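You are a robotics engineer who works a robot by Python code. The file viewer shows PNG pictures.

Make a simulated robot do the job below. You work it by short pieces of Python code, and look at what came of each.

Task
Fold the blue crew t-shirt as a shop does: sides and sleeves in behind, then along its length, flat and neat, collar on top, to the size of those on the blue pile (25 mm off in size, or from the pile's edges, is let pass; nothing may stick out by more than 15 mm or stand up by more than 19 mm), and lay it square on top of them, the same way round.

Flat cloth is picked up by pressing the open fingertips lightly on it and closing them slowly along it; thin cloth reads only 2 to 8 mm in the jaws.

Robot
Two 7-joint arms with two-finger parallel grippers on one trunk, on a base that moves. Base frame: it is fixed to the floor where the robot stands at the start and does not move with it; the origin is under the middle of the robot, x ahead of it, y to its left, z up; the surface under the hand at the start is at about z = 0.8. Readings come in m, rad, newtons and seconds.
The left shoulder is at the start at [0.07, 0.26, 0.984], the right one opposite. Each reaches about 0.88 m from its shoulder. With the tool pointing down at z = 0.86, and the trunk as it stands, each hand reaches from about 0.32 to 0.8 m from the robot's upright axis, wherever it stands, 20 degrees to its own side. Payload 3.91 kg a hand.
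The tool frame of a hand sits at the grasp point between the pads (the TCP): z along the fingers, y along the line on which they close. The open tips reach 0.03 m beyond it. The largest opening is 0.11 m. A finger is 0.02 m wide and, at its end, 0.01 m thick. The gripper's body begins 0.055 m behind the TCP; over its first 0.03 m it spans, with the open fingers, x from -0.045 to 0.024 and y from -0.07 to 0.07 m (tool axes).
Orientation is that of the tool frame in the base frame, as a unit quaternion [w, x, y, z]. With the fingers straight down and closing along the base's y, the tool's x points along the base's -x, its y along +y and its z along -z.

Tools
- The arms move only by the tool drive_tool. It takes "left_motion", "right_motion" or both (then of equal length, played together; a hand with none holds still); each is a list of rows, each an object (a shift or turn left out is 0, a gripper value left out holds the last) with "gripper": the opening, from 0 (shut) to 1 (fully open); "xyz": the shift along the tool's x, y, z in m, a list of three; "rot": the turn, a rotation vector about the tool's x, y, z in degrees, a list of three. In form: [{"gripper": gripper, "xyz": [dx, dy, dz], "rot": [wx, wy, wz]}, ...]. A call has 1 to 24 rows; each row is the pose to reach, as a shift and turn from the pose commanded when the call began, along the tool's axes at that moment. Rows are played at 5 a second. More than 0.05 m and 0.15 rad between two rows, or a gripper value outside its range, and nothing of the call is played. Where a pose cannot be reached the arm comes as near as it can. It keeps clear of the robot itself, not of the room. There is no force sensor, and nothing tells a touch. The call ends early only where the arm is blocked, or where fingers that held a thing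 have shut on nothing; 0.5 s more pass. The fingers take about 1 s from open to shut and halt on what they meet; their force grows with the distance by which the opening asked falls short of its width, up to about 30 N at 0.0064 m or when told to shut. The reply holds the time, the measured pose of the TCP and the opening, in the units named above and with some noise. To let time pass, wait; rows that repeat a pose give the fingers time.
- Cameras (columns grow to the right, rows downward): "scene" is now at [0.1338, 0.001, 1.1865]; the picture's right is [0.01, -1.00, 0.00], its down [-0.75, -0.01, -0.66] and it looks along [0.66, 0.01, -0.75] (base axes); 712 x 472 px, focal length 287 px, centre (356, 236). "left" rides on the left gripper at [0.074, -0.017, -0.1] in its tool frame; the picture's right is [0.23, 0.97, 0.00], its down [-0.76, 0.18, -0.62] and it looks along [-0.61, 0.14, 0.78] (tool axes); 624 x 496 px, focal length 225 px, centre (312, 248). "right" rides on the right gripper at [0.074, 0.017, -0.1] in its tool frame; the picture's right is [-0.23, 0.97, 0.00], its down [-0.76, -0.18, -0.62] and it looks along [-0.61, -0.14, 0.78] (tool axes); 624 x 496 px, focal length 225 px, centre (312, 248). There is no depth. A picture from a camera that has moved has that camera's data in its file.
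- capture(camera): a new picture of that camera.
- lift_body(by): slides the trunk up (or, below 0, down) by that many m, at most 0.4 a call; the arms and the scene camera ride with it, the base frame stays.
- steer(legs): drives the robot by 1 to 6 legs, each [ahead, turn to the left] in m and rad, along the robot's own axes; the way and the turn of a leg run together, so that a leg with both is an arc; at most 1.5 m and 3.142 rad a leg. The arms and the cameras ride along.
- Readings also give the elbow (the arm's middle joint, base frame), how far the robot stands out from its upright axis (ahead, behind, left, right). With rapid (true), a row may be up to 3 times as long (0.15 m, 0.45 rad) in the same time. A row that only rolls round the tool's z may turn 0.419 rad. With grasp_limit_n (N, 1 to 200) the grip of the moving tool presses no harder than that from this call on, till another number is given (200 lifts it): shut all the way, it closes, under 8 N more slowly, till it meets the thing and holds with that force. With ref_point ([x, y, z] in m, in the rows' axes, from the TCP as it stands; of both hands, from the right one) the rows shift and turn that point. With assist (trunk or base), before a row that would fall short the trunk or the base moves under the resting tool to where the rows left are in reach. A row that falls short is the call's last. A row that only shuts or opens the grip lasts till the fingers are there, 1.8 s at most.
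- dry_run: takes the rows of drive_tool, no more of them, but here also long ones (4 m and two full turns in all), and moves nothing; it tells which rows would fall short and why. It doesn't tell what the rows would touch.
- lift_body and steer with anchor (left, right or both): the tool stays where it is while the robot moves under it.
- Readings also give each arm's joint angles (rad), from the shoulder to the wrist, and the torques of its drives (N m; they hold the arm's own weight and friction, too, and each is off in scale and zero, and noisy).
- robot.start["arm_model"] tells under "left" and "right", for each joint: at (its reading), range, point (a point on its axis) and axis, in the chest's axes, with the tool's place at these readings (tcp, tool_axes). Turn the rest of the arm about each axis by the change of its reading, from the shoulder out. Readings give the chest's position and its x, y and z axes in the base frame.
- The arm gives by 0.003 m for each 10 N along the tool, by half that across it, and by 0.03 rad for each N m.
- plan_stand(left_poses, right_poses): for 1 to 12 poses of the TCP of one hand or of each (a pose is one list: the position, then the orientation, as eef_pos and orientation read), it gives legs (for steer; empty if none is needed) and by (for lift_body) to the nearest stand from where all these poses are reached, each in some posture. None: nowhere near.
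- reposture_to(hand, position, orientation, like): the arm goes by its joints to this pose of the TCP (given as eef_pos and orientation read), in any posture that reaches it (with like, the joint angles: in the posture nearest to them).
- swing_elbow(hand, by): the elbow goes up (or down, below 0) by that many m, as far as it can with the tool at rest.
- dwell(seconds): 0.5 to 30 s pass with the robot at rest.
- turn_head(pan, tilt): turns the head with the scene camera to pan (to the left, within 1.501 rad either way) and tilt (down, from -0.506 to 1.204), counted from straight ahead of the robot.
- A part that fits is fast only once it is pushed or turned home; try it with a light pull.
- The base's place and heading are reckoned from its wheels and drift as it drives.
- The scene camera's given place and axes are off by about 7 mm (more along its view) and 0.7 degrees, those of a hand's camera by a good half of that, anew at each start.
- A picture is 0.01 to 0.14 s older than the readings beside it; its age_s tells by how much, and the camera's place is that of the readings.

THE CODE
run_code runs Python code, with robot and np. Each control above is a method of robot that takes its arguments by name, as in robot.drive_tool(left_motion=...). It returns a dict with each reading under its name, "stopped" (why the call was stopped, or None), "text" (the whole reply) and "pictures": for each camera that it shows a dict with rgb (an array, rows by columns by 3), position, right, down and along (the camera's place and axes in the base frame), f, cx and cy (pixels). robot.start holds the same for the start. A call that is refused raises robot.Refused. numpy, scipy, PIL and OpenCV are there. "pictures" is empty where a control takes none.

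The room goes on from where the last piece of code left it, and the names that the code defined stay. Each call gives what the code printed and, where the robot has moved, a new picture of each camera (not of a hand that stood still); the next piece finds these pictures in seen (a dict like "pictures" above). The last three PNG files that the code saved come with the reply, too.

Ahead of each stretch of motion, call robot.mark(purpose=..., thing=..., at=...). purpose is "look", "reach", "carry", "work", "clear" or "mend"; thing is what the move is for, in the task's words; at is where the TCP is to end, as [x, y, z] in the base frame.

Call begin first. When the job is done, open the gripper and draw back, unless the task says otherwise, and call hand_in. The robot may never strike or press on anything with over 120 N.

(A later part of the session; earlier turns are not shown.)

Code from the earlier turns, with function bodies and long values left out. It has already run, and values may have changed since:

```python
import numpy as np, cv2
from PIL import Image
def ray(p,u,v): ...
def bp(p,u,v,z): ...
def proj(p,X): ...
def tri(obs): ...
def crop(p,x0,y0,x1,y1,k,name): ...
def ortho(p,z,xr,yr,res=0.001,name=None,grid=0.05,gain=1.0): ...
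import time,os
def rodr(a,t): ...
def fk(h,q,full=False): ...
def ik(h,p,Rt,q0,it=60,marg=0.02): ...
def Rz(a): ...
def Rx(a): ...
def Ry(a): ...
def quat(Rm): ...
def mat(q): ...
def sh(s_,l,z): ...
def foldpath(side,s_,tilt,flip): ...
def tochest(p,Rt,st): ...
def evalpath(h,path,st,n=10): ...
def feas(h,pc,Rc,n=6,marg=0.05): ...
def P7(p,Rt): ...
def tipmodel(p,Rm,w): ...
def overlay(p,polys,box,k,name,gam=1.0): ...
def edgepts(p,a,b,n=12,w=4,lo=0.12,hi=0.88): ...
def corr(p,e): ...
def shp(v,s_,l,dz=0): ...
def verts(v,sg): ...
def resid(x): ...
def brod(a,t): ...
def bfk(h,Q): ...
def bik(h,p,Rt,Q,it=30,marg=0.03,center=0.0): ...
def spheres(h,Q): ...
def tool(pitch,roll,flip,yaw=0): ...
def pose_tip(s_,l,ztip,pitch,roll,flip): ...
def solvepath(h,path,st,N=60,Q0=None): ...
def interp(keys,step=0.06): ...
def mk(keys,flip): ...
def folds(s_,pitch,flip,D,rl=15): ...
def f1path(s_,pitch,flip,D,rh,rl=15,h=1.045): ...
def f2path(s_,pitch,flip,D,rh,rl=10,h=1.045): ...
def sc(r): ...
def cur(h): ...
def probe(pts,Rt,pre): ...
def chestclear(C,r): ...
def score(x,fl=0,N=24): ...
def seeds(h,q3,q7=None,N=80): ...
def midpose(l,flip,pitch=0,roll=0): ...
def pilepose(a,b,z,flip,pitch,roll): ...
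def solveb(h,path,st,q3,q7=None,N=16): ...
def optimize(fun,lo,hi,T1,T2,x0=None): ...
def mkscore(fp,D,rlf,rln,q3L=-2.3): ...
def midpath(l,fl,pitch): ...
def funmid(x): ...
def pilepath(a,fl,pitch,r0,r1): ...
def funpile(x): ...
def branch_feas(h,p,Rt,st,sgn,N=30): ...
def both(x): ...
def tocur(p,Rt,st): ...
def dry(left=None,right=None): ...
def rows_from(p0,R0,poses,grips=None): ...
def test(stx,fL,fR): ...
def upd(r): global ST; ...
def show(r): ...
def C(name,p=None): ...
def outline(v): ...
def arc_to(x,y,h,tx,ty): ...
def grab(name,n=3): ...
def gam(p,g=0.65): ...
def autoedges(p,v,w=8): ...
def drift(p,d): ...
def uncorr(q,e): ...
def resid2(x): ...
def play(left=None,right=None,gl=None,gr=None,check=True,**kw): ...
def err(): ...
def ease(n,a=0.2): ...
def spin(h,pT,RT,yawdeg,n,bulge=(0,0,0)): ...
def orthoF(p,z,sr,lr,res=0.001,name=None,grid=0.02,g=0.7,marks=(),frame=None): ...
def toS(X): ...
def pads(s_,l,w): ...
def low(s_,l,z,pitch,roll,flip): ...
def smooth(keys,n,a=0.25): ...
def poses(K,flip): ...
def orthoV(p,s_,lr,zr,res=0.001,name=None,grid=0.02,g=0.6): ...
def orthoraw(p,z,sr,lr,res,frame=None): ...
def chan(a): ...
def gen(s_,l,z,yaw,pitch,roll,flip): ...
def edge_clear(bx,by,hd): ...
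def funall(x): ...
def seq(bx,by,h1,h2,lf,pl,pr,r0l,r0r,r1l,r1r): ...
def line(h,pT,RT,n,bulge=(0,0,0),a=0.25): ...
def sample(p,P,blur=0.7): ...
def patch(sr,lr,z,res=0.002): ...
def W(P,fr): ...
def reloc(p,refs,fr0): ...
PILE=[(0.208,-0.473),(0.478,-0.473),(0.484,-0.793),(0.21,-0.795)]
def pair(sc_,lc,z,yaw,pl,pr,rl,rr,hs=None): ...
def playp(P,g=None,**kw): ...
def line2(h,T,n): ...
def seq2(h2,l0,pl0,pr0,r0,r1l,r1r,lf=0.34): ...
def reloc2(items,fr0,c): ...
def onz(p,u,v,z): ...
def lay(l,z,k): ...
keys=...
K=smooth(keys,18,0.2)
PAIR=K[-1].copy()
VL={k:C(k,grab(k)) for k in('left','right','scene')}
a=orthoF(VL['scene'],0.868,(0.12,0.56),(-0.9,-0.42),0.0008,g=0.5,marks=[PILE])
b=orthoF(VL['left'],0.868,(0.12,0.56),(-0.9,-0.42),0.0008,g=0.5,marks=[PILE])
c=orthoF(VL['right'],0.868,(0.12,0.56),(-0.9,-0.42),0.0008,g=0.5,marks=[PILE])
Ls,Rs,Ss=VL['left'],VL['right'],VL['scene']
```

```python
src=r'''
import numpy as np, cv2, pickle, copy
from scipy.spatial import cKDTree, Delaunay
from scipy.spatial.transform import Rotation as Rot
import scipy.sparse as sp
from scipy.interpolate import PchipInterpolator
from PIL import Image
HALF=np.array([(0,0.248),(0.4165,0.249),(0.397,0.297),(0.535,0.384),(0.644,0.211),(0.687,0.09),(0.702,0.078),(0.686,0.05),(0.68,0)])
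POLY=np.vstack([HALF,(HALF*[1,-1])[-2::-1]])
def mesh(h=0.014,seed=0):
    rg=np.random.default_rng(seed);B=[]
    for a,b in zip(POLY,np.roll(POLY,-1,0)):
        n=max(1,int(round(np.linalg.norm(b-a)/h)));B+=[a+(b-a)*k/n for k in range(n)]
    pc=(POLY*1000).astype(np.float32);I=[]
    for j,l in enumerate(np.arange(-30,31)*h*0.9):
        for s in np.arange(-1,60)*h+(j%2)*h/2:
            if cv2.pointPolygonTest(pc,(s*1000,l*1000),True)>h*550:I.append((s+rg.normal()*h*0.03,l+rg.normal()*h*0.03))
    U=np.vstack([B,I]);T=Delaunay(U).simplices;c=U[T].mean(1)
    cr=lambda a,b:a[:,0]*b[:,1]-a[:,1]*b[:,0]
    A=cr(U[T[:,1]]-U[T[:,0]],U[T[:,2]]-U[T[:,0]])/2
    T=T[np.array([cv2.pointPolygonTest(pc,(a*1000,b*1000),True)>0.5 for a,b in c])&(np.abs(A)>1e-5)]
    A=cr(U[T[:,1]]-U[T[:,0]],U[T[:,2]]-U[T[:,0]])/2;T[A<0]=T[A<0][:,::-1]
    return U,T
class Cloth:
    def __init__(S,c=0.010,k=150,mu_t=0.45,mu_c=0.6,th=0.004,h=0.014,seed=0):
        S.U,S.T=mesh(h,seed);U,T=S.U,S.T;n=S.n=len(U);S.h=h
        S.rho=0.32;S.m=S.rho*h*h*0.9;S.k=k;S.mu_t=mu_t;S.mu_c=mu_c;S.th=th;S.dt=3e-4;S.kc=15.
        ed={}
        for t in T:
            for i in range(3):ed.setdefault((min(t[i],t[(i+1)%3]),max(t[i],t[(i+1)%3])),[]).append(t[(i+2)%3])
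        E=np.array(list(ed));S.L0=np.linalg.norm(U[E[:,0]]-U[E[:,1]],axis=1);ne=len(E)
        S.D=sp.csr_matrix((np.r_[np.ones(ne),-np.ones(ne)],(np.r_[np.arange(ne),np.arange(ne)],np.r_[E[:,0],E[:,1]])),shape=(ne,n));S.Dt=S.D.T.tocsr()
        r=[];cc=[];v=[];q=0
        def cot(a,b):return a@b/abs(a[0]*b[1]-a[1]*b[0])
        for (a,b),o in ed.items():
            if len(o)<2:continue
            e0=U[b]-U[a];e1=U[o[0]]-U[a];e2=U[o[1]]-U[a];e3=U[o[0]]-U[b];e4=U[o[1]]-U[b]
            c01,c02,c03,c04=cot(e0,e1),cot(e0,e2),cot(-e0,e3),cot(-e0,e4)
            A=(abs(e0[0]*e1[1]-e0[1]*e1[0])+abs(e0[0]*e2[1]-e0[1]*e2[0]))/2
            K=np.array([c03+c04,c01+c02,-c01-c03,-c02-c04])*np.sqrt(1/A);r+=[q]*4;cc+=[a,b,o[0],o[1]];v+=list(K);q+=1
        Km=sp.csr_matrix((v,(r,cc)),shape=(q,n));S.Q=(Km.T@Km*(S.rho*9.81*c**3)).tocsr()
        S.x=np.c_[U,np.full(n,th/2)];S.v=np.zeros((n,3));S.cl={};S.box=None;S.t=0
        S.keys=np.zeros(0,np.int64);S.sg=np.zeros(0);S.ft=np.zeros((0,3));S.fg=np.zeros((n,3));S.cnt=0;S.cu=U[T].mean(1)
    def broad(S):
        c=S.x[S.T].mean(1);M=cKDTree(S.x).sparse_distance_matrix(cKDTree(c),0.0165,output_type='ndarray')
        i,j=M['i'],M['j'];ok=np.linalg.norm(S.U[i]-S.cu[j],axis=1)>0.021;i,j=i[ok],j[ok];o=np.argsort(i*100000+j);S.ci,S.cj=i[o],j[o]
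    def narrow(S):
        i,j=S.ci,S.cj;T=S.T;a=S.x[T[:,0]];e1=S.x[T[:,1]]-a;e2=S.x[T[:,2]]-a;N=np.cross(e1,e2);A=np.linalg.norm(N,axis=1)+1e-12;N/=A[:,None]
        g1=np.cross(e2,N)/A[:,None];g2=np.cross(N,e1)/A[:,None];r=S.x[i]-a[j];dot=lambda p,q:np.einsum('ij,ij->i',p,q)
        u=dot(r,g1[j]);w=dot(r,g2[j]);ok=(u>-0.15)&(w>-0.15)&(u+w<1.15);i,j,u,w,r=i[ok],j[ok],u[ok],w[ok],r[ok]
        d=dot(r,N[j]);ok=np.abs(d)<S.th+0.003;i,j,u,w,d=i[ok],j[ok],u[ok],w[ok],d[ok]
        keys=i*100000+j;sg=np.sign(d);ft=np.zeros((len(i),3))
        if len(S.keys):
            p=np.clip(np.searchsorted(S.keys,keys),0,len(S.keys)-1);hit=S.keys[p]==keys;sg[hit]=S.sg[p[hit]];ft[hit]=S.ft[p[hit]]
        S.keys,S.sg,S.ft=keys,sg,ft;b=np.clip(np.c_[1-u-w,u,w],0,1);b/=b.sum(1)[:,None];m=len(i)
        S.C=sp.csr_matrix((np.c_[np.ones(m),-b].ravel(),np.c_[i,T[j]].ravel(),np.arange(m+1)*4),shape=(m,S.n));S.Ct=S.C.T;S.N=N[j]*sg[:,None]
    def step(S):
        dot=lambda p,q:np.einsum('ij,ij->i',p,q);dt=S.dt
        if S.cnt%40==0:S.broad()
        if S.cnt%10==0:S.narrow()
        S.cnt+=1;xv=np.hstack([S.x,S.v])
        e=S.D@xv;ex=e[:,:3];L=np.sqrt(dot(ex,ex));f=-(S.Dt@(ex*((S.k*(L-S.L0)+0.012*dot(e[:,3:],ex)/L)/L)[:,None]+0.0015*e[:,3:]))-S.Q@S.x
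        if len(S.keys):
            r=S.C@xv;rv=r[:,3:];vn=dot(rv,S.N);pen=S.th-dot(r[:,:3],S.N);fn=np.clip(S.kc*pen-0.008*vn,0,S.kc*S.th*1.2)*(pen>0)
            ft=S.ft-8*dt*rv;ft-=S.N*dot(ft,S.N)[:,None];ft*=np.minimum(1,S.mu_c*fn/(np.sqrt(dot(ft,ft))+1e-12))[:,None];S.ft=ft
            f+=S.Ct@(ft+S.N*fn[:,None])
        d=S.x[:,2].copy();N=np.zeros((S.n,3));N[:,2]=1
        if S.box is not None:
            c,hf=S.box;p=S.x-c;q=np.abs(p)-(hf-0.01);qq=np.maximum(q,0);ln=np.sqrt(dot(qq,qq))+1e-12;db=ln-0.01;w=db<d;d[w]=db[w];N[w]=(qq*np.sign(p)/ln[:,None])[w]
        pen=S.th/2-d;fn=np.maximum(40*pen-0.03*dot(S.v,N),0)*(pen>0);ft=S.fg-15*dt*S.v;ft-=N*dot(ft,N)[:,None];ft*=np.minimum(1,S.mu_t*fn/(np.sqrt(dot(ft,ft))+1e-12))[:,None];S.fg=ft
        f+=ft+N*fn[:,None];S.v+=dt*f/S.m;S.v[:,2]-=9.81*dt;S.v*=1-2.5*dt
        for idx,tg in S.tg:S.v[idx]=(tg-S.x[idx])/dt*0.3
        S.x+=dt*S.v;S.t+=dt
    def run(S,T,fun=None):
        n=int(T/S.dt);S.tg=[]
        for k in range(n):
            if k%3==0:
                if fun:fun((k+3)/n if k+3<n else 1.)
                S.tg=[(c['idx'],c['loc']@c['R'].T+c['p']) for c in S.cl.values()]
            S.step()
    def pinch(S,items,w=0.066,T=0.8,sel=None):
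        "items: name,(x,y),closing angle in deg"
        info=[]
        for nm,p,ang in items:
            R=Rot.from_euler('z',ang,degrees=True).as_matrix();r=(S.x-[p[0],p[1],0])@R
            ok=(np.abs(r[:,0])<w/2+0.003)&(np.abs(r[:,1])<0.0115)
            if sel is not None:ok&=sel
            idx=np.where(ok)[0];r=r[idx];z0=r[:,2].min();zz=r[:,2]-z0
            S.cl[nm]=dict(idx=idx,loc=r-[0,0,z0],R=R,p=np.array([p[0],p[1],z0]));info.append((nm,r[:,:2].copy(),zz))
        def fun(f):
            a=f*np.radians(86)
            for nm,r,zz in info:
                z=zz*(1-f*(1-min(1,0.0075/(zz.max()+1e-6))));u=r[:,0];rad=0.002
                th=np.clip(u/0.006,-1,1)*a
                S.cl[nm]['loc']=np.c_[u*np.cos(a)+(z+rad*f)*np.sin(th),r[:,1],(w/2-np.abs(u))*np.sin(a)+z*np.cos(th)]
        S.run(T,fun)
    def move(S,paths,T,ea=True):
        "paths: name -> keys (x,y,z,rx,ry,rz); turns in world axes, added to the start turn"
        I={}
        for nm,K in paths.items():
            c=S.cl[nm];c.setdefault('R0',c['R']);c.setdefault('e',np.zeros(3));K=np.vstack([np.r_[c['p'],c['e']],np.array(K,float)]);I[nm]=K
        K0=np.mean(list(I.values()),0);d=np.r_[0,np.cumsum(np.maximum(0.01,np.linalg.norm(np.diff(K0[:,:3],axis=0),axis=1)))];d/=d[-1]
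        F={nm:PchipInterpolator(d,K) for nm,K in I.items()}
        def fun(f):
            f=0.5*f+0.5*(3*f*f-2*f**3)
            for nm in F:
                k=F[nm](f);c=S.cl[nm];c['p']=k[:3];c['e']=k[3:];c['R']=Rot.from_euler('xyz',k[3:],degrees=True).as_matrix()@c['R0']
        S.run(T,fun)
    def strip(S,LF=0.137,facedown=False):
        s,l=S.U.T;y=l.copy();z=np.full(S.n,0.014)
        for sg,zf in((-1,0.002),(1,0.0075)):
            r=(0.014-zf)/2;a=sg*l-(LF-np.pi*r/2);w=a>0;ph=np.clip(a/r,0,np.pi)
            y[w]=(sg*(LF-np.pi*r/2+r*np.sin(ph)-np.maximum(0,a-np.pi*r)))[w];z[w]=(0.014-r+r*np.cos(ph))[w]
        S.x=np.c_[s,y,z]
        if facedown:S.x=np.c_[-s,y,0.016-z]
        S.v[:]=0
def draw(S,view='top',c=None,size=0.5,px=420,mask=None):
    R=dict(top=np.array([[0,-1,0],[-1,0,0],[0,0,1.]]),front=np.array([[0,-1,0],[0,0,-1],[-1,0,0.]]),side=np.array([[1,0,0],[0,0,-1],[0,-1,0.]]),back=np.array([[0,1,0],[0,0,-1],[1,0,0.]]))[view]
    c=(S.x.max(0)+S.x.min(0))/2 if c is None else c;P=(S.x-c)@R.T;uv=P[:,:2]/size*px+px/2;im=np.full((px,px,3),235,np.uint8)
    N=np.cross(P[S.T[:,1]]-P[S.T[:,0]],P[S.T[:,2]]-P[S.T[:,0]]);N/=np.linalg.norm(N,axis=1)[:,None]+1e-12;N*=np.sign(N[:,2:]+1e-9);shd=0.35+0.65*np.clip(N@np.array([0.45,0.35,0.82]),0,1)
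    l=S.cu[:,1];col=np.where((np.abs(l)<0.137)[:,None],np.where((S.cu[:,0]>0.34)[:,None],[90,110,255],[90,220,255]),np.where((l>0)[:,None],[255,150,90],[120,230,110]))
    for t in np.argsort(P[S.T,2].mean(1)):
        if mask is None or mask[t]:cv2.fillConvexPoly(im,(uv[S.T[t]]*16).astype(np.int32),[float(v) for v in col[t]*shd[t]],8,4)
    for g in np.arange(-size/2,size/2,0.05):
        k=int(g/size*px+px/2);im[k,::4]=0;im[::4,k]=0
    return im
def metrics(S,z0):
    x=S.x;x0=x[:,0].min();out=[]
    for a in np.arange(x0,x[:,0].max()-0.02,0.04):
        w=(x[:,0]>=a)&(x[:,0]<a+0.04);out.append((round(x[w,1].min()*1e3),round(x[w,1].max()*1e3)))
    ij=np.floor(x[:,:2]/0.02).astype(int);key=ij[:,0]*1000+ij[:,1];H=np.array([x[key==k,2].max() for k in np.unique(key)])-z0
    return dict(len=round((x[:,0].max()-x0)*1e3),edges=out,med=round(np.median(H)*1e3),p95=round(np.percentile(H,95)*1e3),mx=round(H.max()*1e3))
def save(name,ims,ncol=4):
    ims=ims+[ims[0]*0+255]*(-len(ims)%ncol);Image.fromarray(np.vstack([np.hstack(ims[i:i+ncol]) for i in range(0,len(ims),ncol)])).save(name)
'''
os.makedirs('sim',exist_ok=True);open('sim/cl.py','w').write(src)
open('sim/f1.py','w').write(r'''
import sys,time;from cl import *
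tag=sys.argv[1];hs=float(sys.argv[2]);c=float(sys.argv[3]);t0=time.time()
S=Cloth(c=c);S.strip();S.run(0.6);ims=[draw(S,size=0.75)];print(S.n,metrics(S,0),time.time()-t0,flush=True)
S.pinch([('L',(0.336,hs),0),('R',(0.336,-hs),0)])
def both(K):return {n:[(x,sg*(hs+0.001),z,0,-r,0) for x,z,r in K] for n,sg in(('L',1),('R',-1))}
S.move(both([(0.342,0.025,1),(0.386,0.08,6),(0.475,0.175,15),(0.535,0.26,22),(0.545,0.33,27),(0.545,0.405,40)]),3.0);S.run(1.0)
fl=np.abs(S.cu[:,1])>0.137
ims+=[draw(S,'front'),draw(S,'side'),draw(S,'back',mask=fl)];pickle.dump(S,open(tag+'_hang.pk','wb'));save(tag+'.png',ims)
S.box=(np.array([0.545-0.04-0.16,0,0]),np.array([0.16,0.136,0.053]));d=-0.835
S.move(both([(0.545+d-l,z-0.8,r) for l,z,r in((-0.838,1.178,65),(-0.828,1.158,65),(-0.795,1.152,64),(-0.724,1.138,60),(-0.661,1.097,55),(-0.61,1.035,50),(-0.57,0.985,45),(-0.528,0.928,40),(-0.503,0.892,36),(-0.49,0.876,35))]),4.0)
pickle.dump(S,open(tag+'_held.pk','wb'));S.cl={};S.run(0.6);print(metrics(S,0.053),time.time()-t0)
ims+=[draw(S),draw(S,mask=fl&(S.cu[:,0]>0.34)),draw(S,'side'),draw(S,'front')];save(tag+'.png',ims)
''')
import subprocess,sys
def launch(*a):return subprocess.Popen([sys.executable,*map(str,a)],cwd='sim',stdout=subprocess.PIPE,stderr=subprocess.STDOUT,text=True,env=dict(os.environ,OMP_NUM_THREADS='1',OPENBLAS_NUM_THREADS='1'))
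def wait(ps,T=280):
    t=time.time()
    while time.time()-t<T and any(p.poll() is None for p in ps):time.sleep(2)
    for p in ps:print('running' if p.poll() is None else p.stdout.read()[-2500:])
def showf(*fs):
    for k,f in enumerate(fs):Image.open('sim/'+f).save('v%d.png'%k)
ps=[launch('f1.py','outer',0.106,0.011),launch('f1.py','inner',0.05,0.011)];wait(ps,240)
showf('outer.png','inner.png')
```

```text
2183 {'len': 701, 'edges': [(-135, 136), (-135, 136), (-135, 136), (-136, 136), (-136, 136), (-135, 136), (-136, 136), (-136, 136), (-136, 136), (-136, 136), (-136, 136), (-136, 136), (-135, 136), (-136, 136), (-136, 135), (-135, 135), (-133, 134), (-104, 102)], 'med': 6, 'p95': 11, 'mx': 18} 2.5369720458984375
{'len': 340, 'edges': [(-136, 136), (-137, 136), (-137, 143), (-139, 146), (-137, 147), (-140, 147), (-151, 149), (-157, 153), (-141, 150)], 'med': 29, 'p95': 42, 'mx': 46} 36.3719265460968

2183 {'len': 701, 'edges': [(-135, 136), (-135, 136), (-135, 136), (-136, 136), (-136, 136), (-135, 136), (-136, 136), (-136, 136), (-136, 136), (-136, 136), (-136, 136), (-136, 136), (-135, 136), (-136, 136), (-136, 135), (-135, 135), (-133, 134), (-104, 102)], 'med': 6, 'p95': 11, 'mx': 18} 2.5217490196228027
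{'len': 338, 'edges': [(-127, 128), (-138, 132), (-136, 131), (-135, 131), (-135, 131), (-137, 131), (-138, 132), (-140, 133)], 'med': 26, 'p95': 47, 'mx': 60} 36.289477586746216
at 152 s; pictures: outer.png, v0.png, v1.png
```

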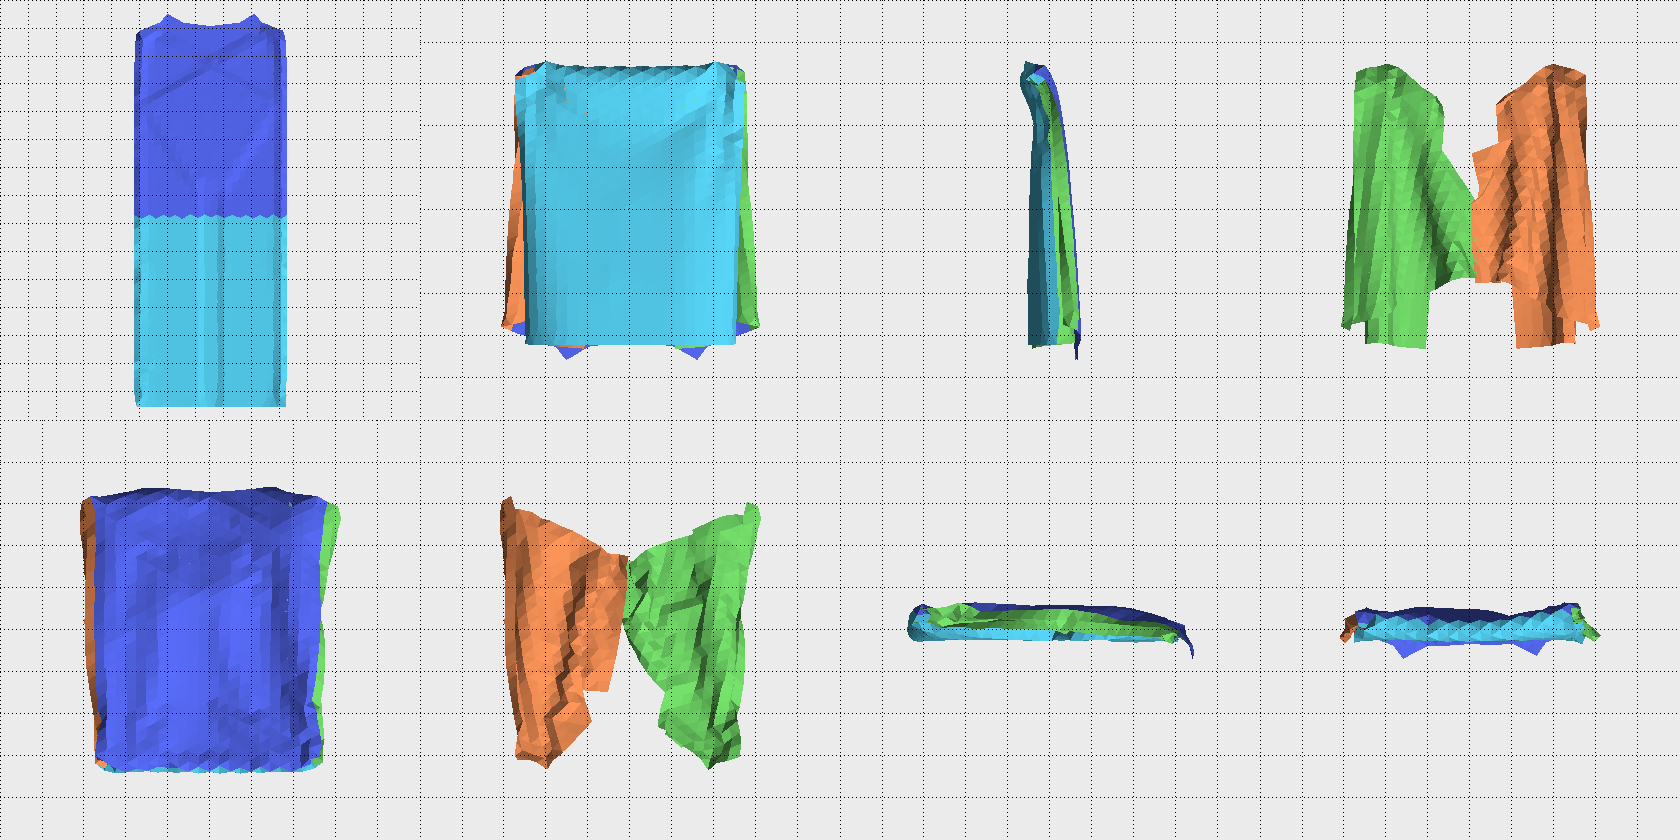

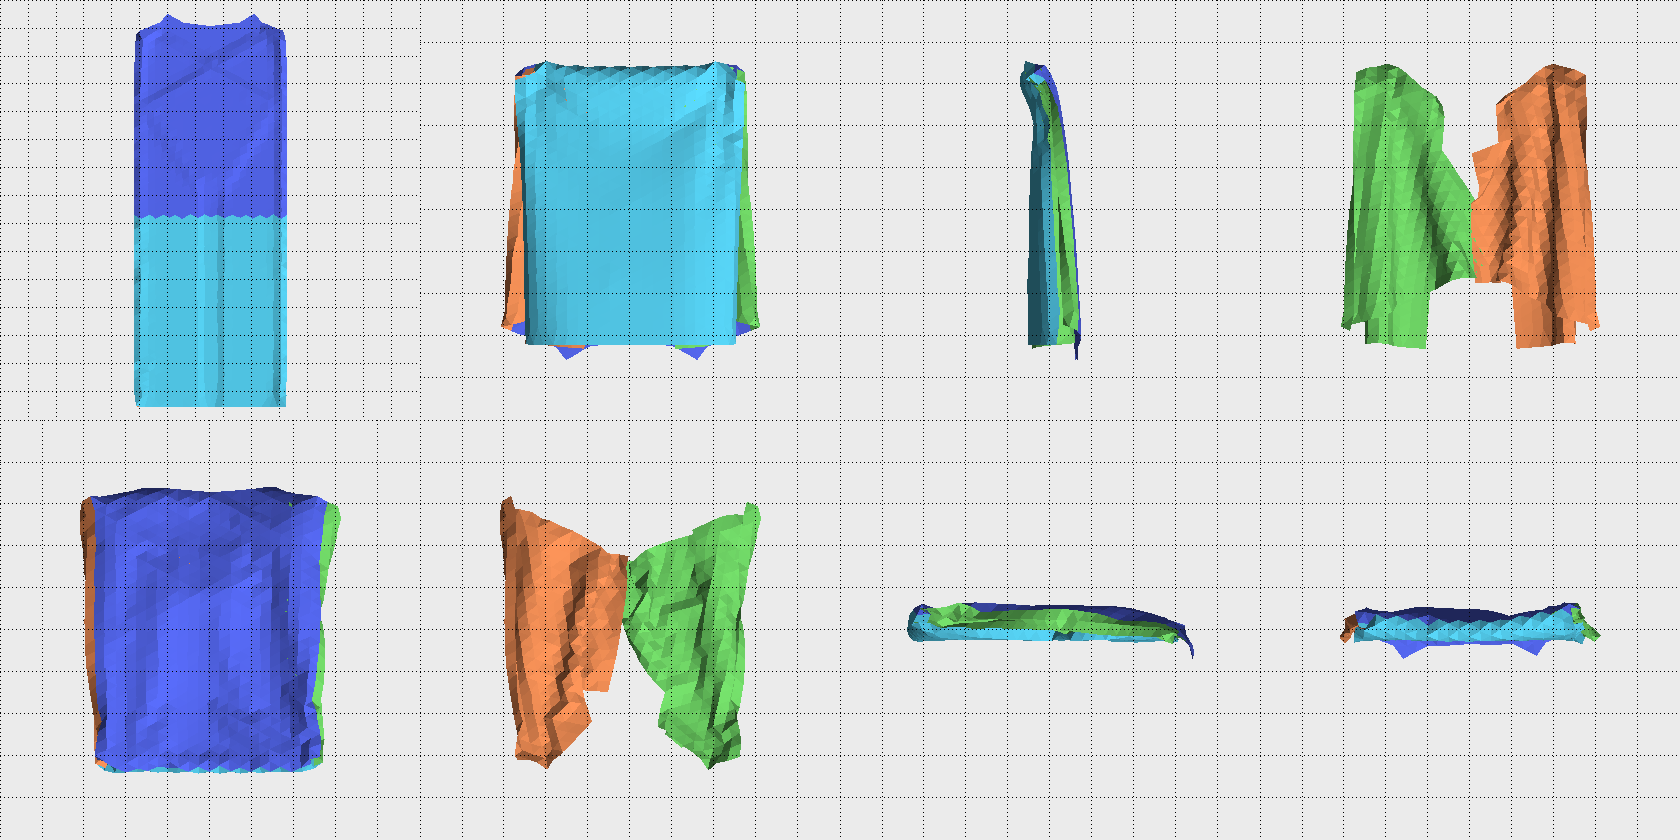

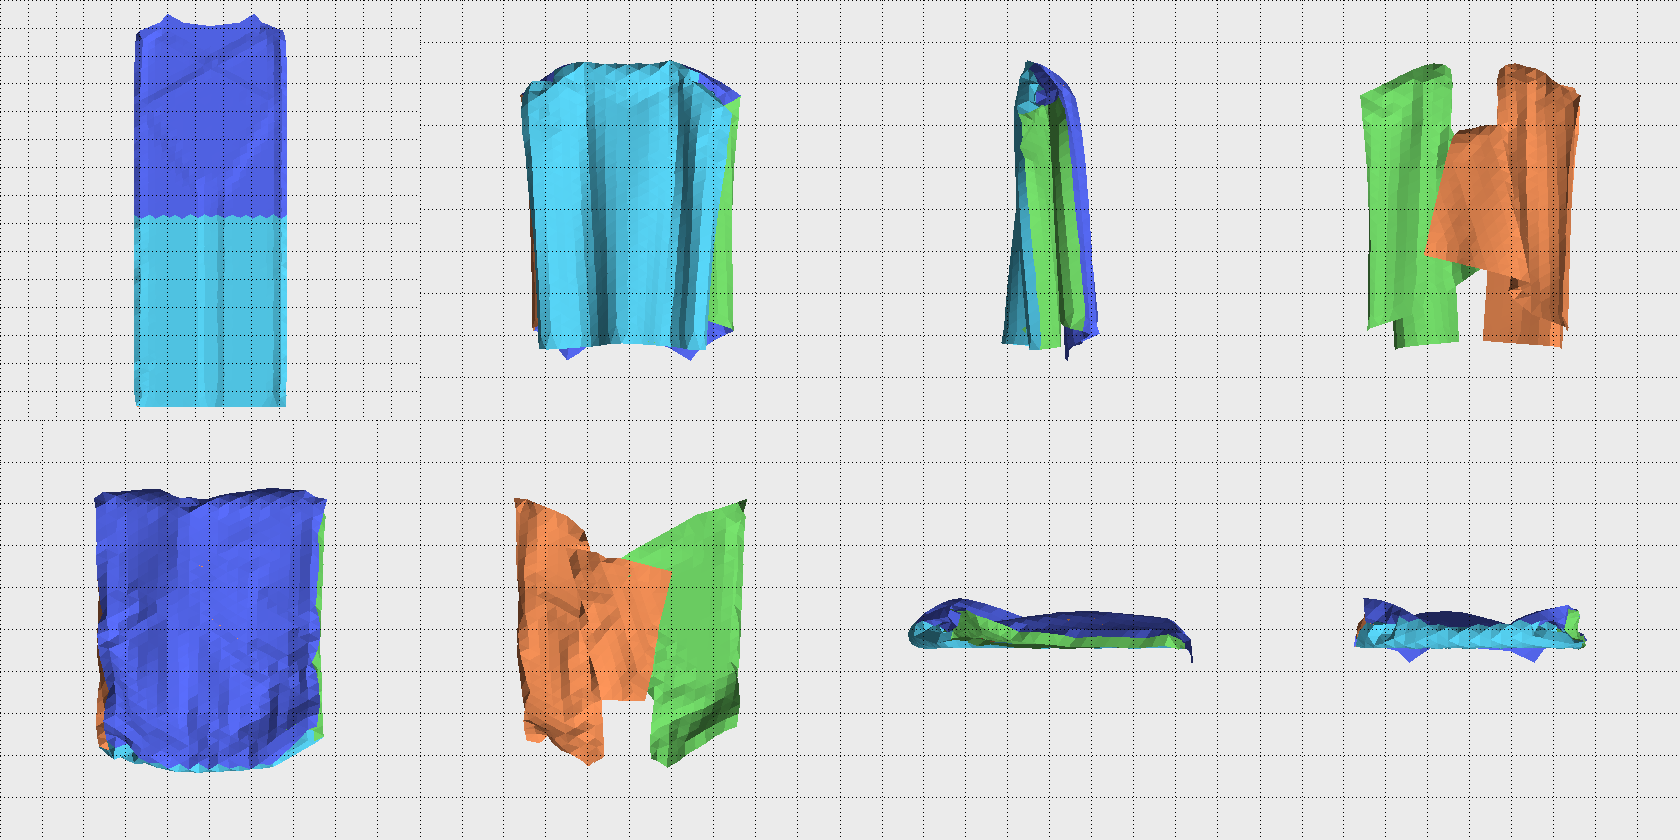

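```python
open('sim/f2.py','w').write(r'''
import sys,time;from cl import *
tag=sys.argv[1];hs=float(sys.argv[2]);sp_=float(sys.argv[3]);H=float(sys.argv[4]);c=float(sys.argv[5]);ang=float(sys.argv[6])
S=Cloth(c=c);S.strip(facedown=True);S.x[:,2]+=0.053;S.box=(np.array([-0.16,0,0]),np.array([0.16,0.136,0.053]));S.run(1.0);ims=[draw(S,size=0.75)]
i=np.argmin(np.linalg.norm(S.U-[sp_,hs],axis=1));x0=S.x[i,0]
S.pinch([('L',(x0,hs),ang),('R',(x0,-hs),ang)],w=0.04)
xe=sp_-0.668-0.005
def both(K):return {n:[(x,sg*hs,z,0,-r,0) for x,z,r in K] for n,sg in(('L',1),('R',-1))}
if H>0.2:K=[(x0+0.01,0.03,0),(x0+0.08,0.16,0),(-0.42,0.29,0),(-0.32,0.335,0),(-0.2,0.31,0),(-0.1,0.22,0),(xe-0.02,0.11,0),(xe,0.08,0)]
else:K=[(x0+0.01,0.03,0),(x0+0.07,0.1,0),(-0.42,H,0),(-0.25,H,0),(-0.12,H*0.95,0),(xe-0.03,0.1,0),(xe,0.08,0)]
n=len(K)//2+1
S.move(both(K[:n]),2.5);fl=np.abs(S.cu[:,1])>0.137;ims+=[draw(S,'side'),draw(S,'back',mask=fl&(S.cu[:,0]>0.34))]
S.move(both(K[n:]),2.0);ims+=[draw(S,'side')]
S.cl={};S.run(0.8);print(tag,metrics(S,0.053))
ims+=[draw(S),draw(S,mask=fl&(S.cu[:,0]>0.34)),draw(S,'side'),draw(S,'front')];save(tag+'.png',ims)
''')
ps=[launch('f2.py','f2a',0.11,0.655,0.33,0.011,0),launch('f2.py','f2b',0.11,0.655,0.13,0.011,0)];wait(ps)
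ps=[launch('f1.py','mid7',0.072,0.011),launch('f1.py','mid85',0.086,0.011)];wait(ps)
for f in os.listdir('.'):
    if f.startswith('v') and f.endswith('.png'):os.remove(f)
def cat(out,*fs,sc=0.75):
    a=np.vstack([np.array(Image.open('sim/'+f)) for f in fs]);Image.fromarray(cv2.resize(a,None,fx=sc,fy=sc,interpolation=cv2.INTER_AREA)).save(out)
cat('v0.png','f2a.png','f2b.png');cat('v1.png','mid7.png','mid85.png')
```

```text
f2a {'len': 347, 'edges': [(-143, 137), (-137, 139), (-137, 139), (-138, 144), (-139, 146), (-139, 141), (-137, 137), (-136, 135), (-128, 133)], 'med': 29, 'p95': 58, 'mx': 74}

f2b {'len': 307, 'edges': [(-139, 136), (-141, 136), (-144, 137), (-144, 137), (-141, 137), (-140, 137), (-140, 137), (-139, 136)], 'med': 27, 'p95': 46, 'mx': 58}

2183 {'len': 701, 'edges': [(-135, 136), (-135, 136), (-135, 136), (-136, 136), (-136, 136), (-135, 136), (-136, 136), (-136, 136), (-136, 136), (-136, 136), (-136, 136), (-136, 136), (-135, 136), (-136, 136), (-136, 135), (-135, 135), (-133, 134), (-104, 102)], 'med': 6, 'p95': 11, 'mx': 18} 2.5303568840026855
{'len': 345, 'edges': [(-129, 136), (-134, 136), (-133, 135), (-133, 134), (-133, 135), (-131, 134), (-132, 135), (-135, 134), (-123, 132)], 'med': 28, 'p95': 42, 'mx': 61} 40.40900659561157

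2183 {'len': 701, 'edges': [(-135, 136), (-135, 136), (-135, 136), (-136, 136), (-136, 136), (-135, 136), (-136, 136), (-136, 136), (-136, 136), (-136, 136), (-136, 136), (-136, 136), (-135, 136), (-136, 136), (-136, 135), (-135, 135), (-133, 134), (-104, 102)], 'med': 6, 'p95': 11, 'mx': 18} 2.5987610816955566
{'len': 340, 'edges': [(-135, 137), (-138, 138), (-140, 138), (-139, 137), (-138, 138), (-141, 140), (-144, 142), (-150, 143), (-139, 137)], 'med': 24, 'p95': 41, 'mx': 46} 38.02602577209473
at 152 s; pictures: mid7.png, v0.png, v1.png
```

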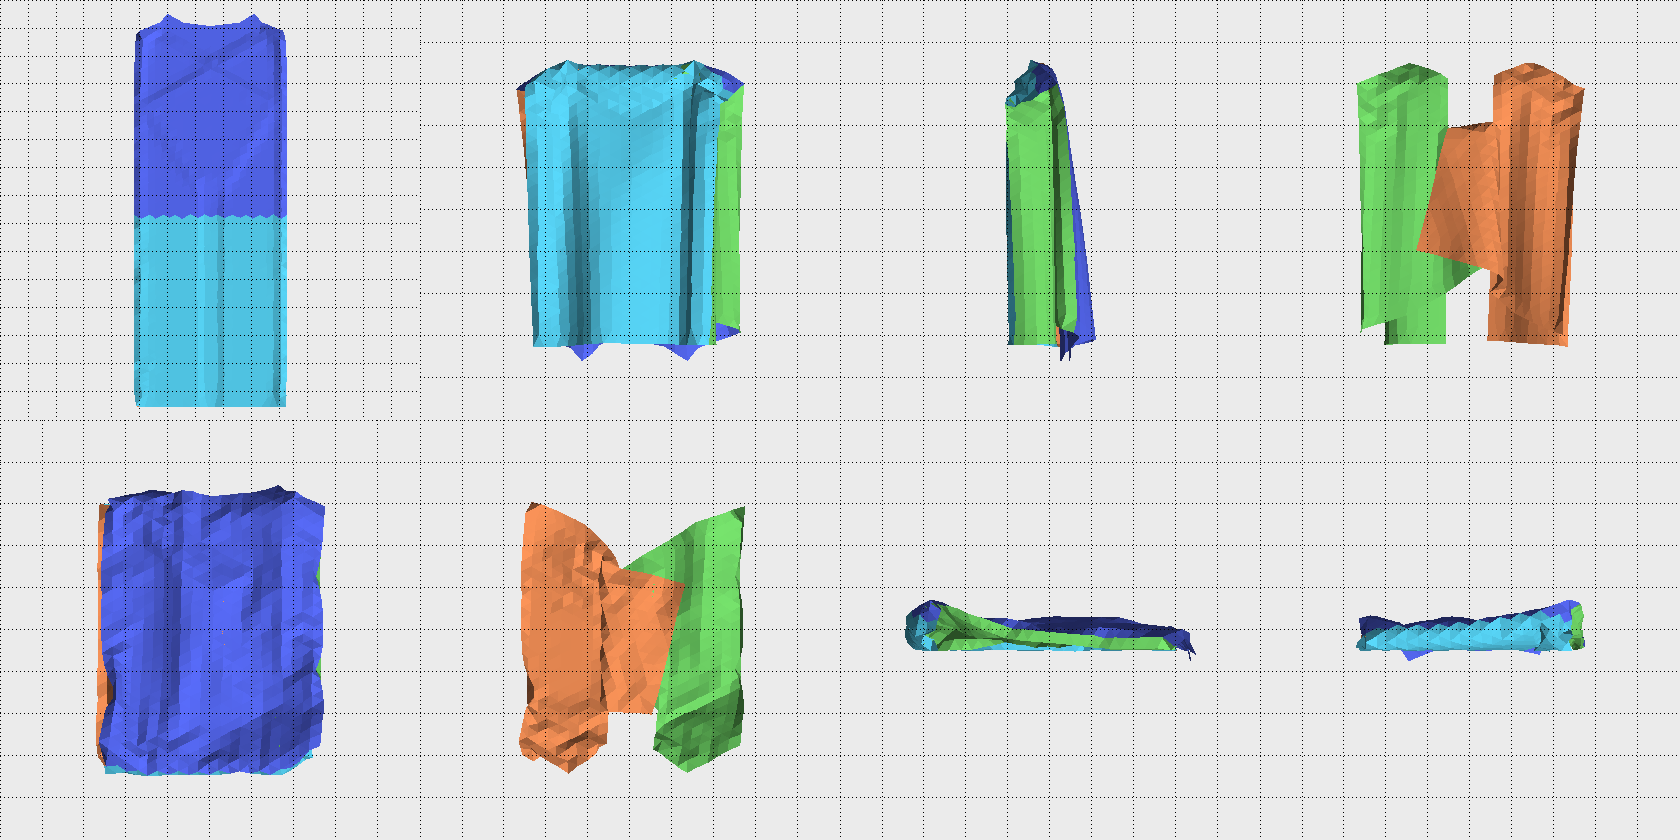

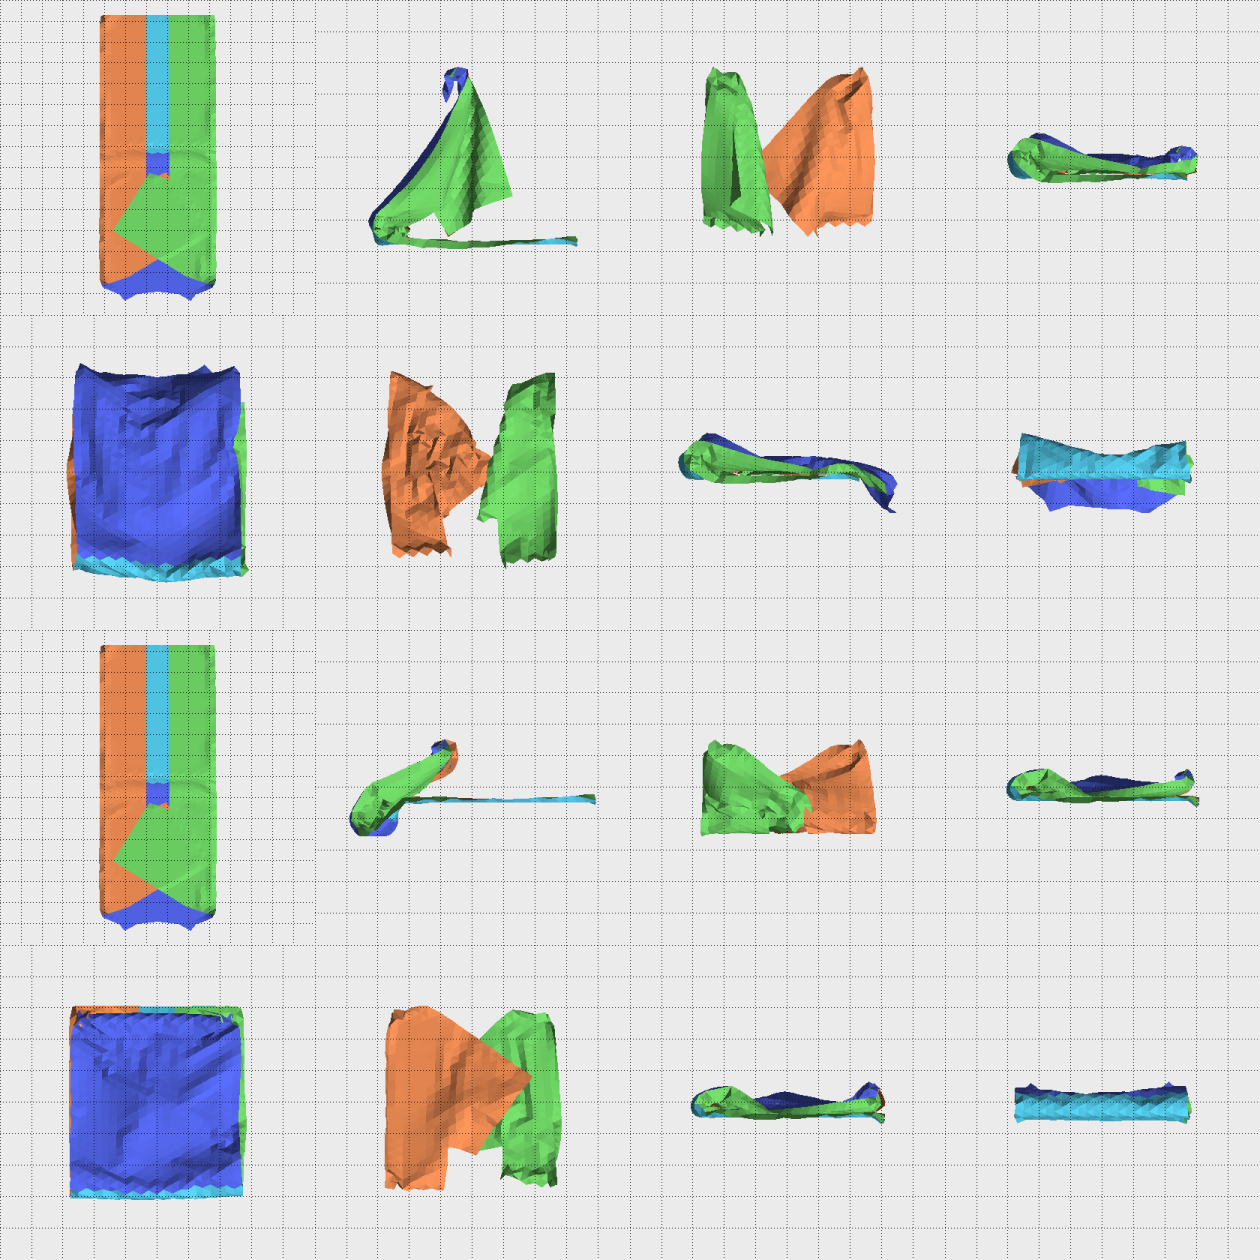

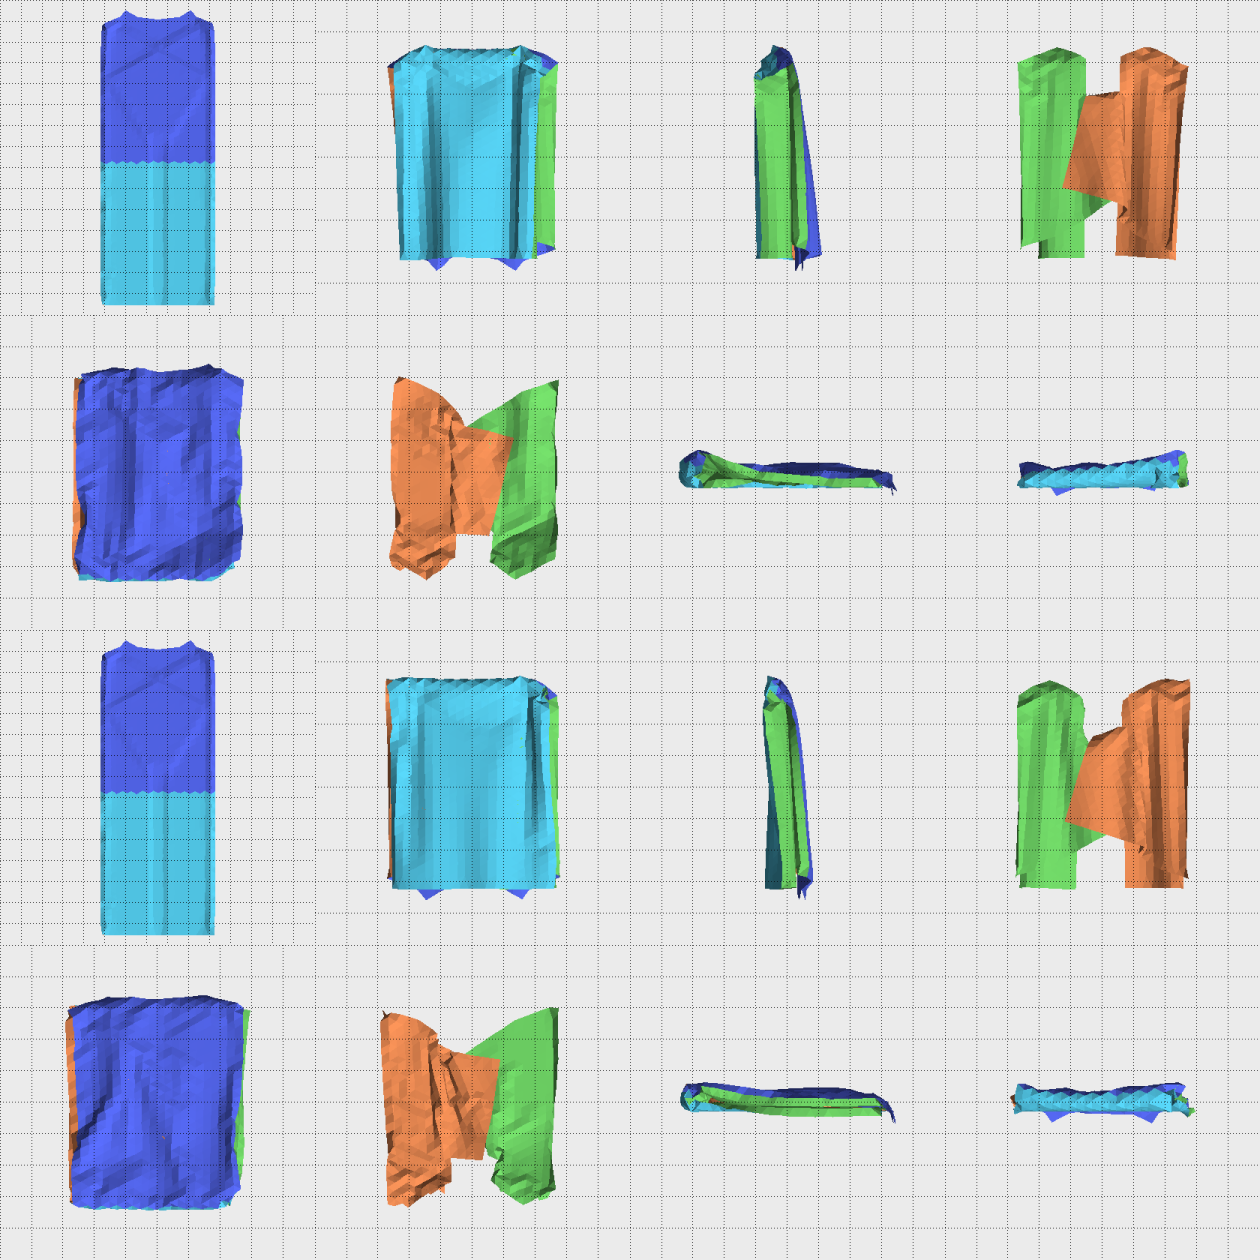

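```python
import time, os
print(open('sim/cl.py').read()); print('-----'); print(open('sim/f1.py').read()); print('-----'); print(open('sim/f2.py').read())
N={n:grab(n) for n in ('scene','left','right')}
for n,fn in zip(N,('c1.png','c2.png','c3.png')):
    Image.fromarray(cv2.resize(gam(N[n],0.7)['rgb'],None,fx=1.8,fy=1.8,interpolation=cv2.INTER_CUBIC)).save(fn)
```

```text
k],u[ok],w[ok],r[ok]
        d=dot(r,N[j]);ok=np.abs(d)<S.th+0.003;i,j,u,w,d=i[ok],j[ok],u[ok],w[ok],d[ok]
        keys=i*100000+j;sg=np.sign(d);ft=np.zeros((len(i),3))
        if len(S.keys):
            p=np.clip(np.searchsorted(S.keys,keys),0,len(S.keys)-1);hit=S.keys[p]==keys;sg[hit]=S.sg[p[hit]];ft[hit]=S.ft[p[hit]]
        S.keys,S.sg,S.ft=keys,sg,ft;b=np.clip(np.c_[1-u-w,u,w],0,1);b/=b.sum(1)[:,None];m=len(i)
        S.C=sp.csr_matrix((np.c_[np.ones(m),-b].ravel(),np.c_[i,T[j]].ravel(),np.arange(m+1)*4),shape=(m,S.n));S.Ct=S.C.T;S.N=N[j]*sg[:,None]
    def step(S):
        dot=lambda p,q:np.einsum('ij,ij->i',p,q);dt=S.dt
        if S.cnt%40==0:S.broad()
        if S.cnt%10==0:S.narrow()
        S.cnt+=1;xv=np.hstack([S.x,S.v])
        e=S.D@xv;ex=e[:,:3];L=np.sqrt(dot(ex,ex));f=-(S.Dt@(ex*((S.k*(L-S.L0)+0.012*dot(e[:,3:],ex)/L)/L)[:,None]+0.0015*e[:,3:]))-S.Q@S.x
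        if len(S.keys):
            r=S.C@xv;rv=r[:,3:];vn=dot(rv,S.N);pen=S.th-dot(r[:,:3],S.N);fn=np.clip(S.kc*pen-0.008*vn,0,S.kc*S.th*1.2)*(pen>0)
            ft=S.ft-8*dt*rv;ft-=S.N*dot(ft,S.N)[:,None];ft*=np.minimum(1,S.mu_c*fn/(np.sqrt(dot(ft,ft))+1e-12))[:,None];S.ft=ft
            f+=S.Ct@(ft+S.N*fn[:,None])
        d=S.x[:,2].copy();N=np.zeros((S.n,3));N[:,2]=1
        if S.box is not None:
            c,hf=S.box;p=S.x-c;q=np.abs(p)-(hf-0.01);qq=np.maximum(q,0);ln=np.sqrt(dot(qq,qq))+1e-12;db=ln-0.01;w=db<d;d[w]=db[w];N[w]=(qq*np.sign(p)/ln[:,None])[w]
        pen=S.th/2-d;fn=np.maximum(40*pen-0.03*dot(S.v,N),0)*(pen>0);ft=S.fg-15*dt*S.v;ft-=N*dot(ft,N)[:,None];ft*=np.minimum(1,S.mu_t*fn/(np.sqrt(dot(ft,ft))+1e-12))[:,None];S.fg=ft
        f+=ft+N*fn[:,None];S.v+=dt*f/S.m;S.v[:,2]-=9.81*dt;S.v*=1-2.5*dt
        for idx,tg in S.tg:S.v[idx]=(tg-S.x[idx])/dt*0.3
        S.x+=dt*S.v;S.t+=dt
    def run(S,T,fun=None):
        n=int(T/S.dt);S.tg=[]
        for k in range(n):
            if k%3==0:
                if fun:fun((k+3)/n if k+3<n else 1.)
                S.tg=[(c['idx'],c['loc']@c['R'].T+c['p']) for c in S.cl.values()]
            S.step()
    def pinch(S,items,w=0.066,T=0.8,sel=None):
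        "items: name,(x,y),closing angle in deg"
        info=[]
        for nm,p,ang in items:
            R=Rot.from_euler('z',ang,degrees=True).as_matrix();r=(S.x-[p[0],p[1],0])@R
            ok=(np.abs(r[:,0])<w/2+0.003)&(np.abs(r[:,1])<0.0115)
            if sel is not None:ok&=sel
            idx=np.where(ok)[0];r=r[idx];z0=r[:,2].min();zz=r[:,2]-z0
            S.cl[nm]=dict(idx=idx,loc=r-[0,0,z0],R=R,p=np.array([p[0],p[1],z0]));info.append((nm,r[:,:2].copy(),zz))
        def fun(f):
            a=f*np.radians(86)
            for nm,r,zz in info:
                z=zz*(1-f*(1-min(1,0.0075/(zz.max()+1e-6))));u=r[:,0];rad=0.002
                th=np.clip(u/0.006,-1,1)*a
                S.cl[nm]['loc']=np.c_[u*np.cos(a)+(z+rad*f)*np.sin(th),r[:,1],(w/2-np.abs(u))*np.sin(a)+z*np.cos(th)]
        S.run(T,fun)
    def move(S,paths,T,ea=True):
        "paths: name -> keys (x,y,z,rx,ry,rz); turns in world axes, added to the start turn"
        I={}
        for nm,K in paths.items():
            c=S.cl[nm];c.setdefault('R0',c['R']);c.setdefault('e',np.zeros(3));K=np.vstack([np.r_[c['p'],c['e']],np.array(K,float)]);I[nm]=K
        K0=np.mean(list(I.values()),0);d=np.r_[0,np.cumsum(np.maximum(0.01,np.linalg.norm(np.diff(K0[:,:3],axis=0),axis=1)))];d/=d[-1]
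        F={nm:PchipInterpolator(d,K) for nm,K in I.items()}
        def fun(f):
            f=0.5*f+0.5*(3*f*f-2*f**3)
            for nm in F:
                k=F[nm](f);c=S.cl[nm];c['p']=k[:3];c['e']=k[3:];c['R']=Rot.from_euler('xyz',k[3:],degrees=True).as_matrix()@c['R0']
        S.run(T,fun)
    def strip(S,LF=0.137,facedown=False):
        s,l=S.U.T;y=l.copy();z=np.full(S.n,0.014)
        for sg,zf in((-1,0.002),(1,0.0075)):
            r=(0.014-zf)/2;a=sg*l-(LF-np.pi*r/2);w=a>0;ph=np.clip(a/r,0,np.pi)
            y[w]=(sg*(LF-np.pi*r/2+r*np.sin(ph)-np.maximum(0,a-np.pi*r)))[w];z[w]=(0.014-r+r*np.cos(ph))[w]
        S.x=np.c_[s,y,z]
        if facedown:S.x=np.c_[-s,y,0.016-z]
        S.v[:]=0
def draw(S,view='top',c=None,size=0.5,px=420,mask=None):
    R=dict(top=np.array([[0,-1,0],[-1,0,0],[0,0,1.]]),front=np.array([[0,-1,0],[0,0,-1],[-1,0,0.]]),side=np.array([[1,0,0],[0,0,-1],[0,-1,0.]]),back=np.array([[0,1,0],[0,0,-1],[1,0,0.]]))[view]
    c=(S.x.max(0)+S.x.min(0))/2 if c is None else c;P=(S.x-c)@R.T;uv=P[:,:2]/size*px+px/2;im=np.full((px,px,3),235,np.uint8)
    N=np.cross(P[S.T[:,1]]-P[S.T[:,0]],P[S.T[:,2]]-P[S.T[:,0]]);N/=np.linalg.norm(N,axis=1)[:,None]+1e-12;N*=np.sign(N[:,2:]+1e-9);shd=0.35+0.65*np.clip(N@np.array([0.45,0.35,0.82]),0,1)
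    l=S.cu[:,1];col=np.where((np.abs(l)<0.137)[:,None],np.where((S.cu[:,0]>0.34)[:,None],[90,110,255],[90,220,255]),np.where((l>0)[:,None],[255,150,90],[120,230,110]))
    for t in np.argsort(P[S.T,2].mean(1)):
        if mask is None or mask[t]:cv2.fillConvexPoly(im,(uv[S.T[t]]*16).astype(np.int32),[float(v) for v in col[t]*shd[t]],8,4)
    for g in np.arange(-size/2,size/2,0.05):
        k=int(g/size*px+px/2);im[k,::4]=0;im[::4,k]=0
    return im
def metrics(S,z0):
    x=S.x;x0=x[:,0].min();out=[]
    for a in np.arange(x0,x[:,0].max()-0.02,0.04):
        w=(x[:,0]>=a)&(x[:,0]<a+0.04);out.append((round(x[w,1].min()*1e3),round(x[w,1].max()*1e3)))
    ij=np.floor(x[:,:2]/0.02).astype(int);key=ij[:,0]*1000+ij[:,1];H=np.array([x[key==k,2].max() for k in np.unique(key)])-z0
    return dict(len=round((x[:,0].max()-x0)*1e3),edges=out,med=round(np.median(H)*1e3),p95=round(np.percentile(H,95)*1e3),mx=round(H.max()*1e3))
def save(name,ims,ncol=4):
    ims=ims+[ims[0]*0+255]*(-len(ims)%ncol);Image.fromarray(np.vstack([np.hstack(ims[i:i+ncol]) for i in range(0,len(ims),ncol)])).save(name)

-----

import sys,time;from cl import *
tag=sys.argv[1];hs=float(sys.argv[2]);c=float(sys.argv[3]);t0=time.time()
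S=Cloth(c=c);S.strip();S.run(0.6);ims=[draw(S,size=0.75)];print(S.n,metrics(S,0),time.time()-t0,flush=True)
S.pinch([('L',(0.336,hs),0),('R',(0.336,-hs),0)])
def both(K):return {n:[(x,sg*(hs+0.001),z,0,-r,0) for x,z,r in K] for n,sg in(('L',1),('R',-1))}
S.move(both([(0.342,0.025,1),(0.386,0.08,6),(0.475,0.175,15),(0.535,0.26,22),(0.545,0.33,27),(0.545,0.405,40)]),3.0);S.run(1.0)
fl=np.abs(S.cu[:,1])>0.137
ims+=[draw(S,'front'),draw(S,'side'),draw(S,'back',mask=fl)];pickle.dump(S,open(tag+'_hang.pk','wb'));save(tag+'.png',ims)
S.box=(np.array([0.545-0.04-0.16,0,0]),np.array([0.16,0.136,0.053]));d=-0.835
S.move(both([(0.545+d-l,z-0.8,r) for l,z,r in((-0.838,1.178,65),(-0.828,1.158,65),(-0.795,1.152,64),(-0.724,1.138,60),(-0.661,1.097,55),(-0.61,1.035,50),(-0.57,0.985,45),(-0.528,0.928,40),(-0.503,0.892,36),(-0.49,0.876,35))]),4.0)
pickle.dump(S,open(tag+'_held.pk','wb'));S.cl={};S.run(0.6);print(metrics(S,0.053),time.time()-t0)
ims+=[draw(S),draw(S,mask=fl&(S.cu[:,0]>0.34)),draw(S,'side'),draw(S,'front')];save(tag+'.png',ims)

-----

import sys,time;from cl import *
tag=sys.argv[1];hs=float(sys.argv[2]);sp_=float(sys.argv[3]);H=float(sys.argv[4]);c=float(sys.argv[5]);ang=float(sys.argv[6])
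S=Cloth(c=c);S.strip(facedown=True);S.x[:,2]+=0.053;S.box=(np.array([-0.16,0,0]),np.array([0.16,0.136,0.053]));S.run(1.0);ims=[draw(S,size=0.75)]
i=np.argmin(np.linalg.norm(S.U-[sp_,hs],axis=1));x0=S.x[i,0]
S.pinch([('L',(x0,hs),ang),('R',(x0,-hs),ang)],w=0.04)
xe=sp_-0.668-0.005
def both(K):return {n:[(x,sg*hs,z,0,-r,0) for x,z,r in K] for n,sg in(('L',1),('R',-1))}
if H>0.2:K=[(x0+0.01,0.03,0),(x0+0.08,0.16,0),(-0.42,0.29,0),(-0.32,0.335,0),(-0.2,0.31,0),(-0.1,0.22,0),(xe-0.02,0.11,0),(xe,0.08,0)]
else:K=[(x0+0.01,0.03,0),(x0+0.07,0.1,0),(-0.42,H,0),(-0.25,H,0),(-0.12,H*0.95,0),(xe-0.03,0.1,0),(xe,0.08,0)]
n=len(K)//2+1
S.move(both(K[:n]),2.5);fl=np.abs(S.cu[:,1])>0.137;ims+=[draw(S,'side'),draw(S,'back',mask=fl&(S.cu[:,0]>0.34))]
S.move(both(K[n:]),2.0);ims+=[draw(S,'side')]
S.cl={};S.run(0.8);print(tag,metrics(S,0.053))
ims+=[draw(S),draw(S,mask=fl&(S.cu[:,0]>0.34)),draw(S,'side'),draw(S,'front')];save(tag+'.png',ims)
at 156 s; pictures: c1.png, c2.png, c3.png
```

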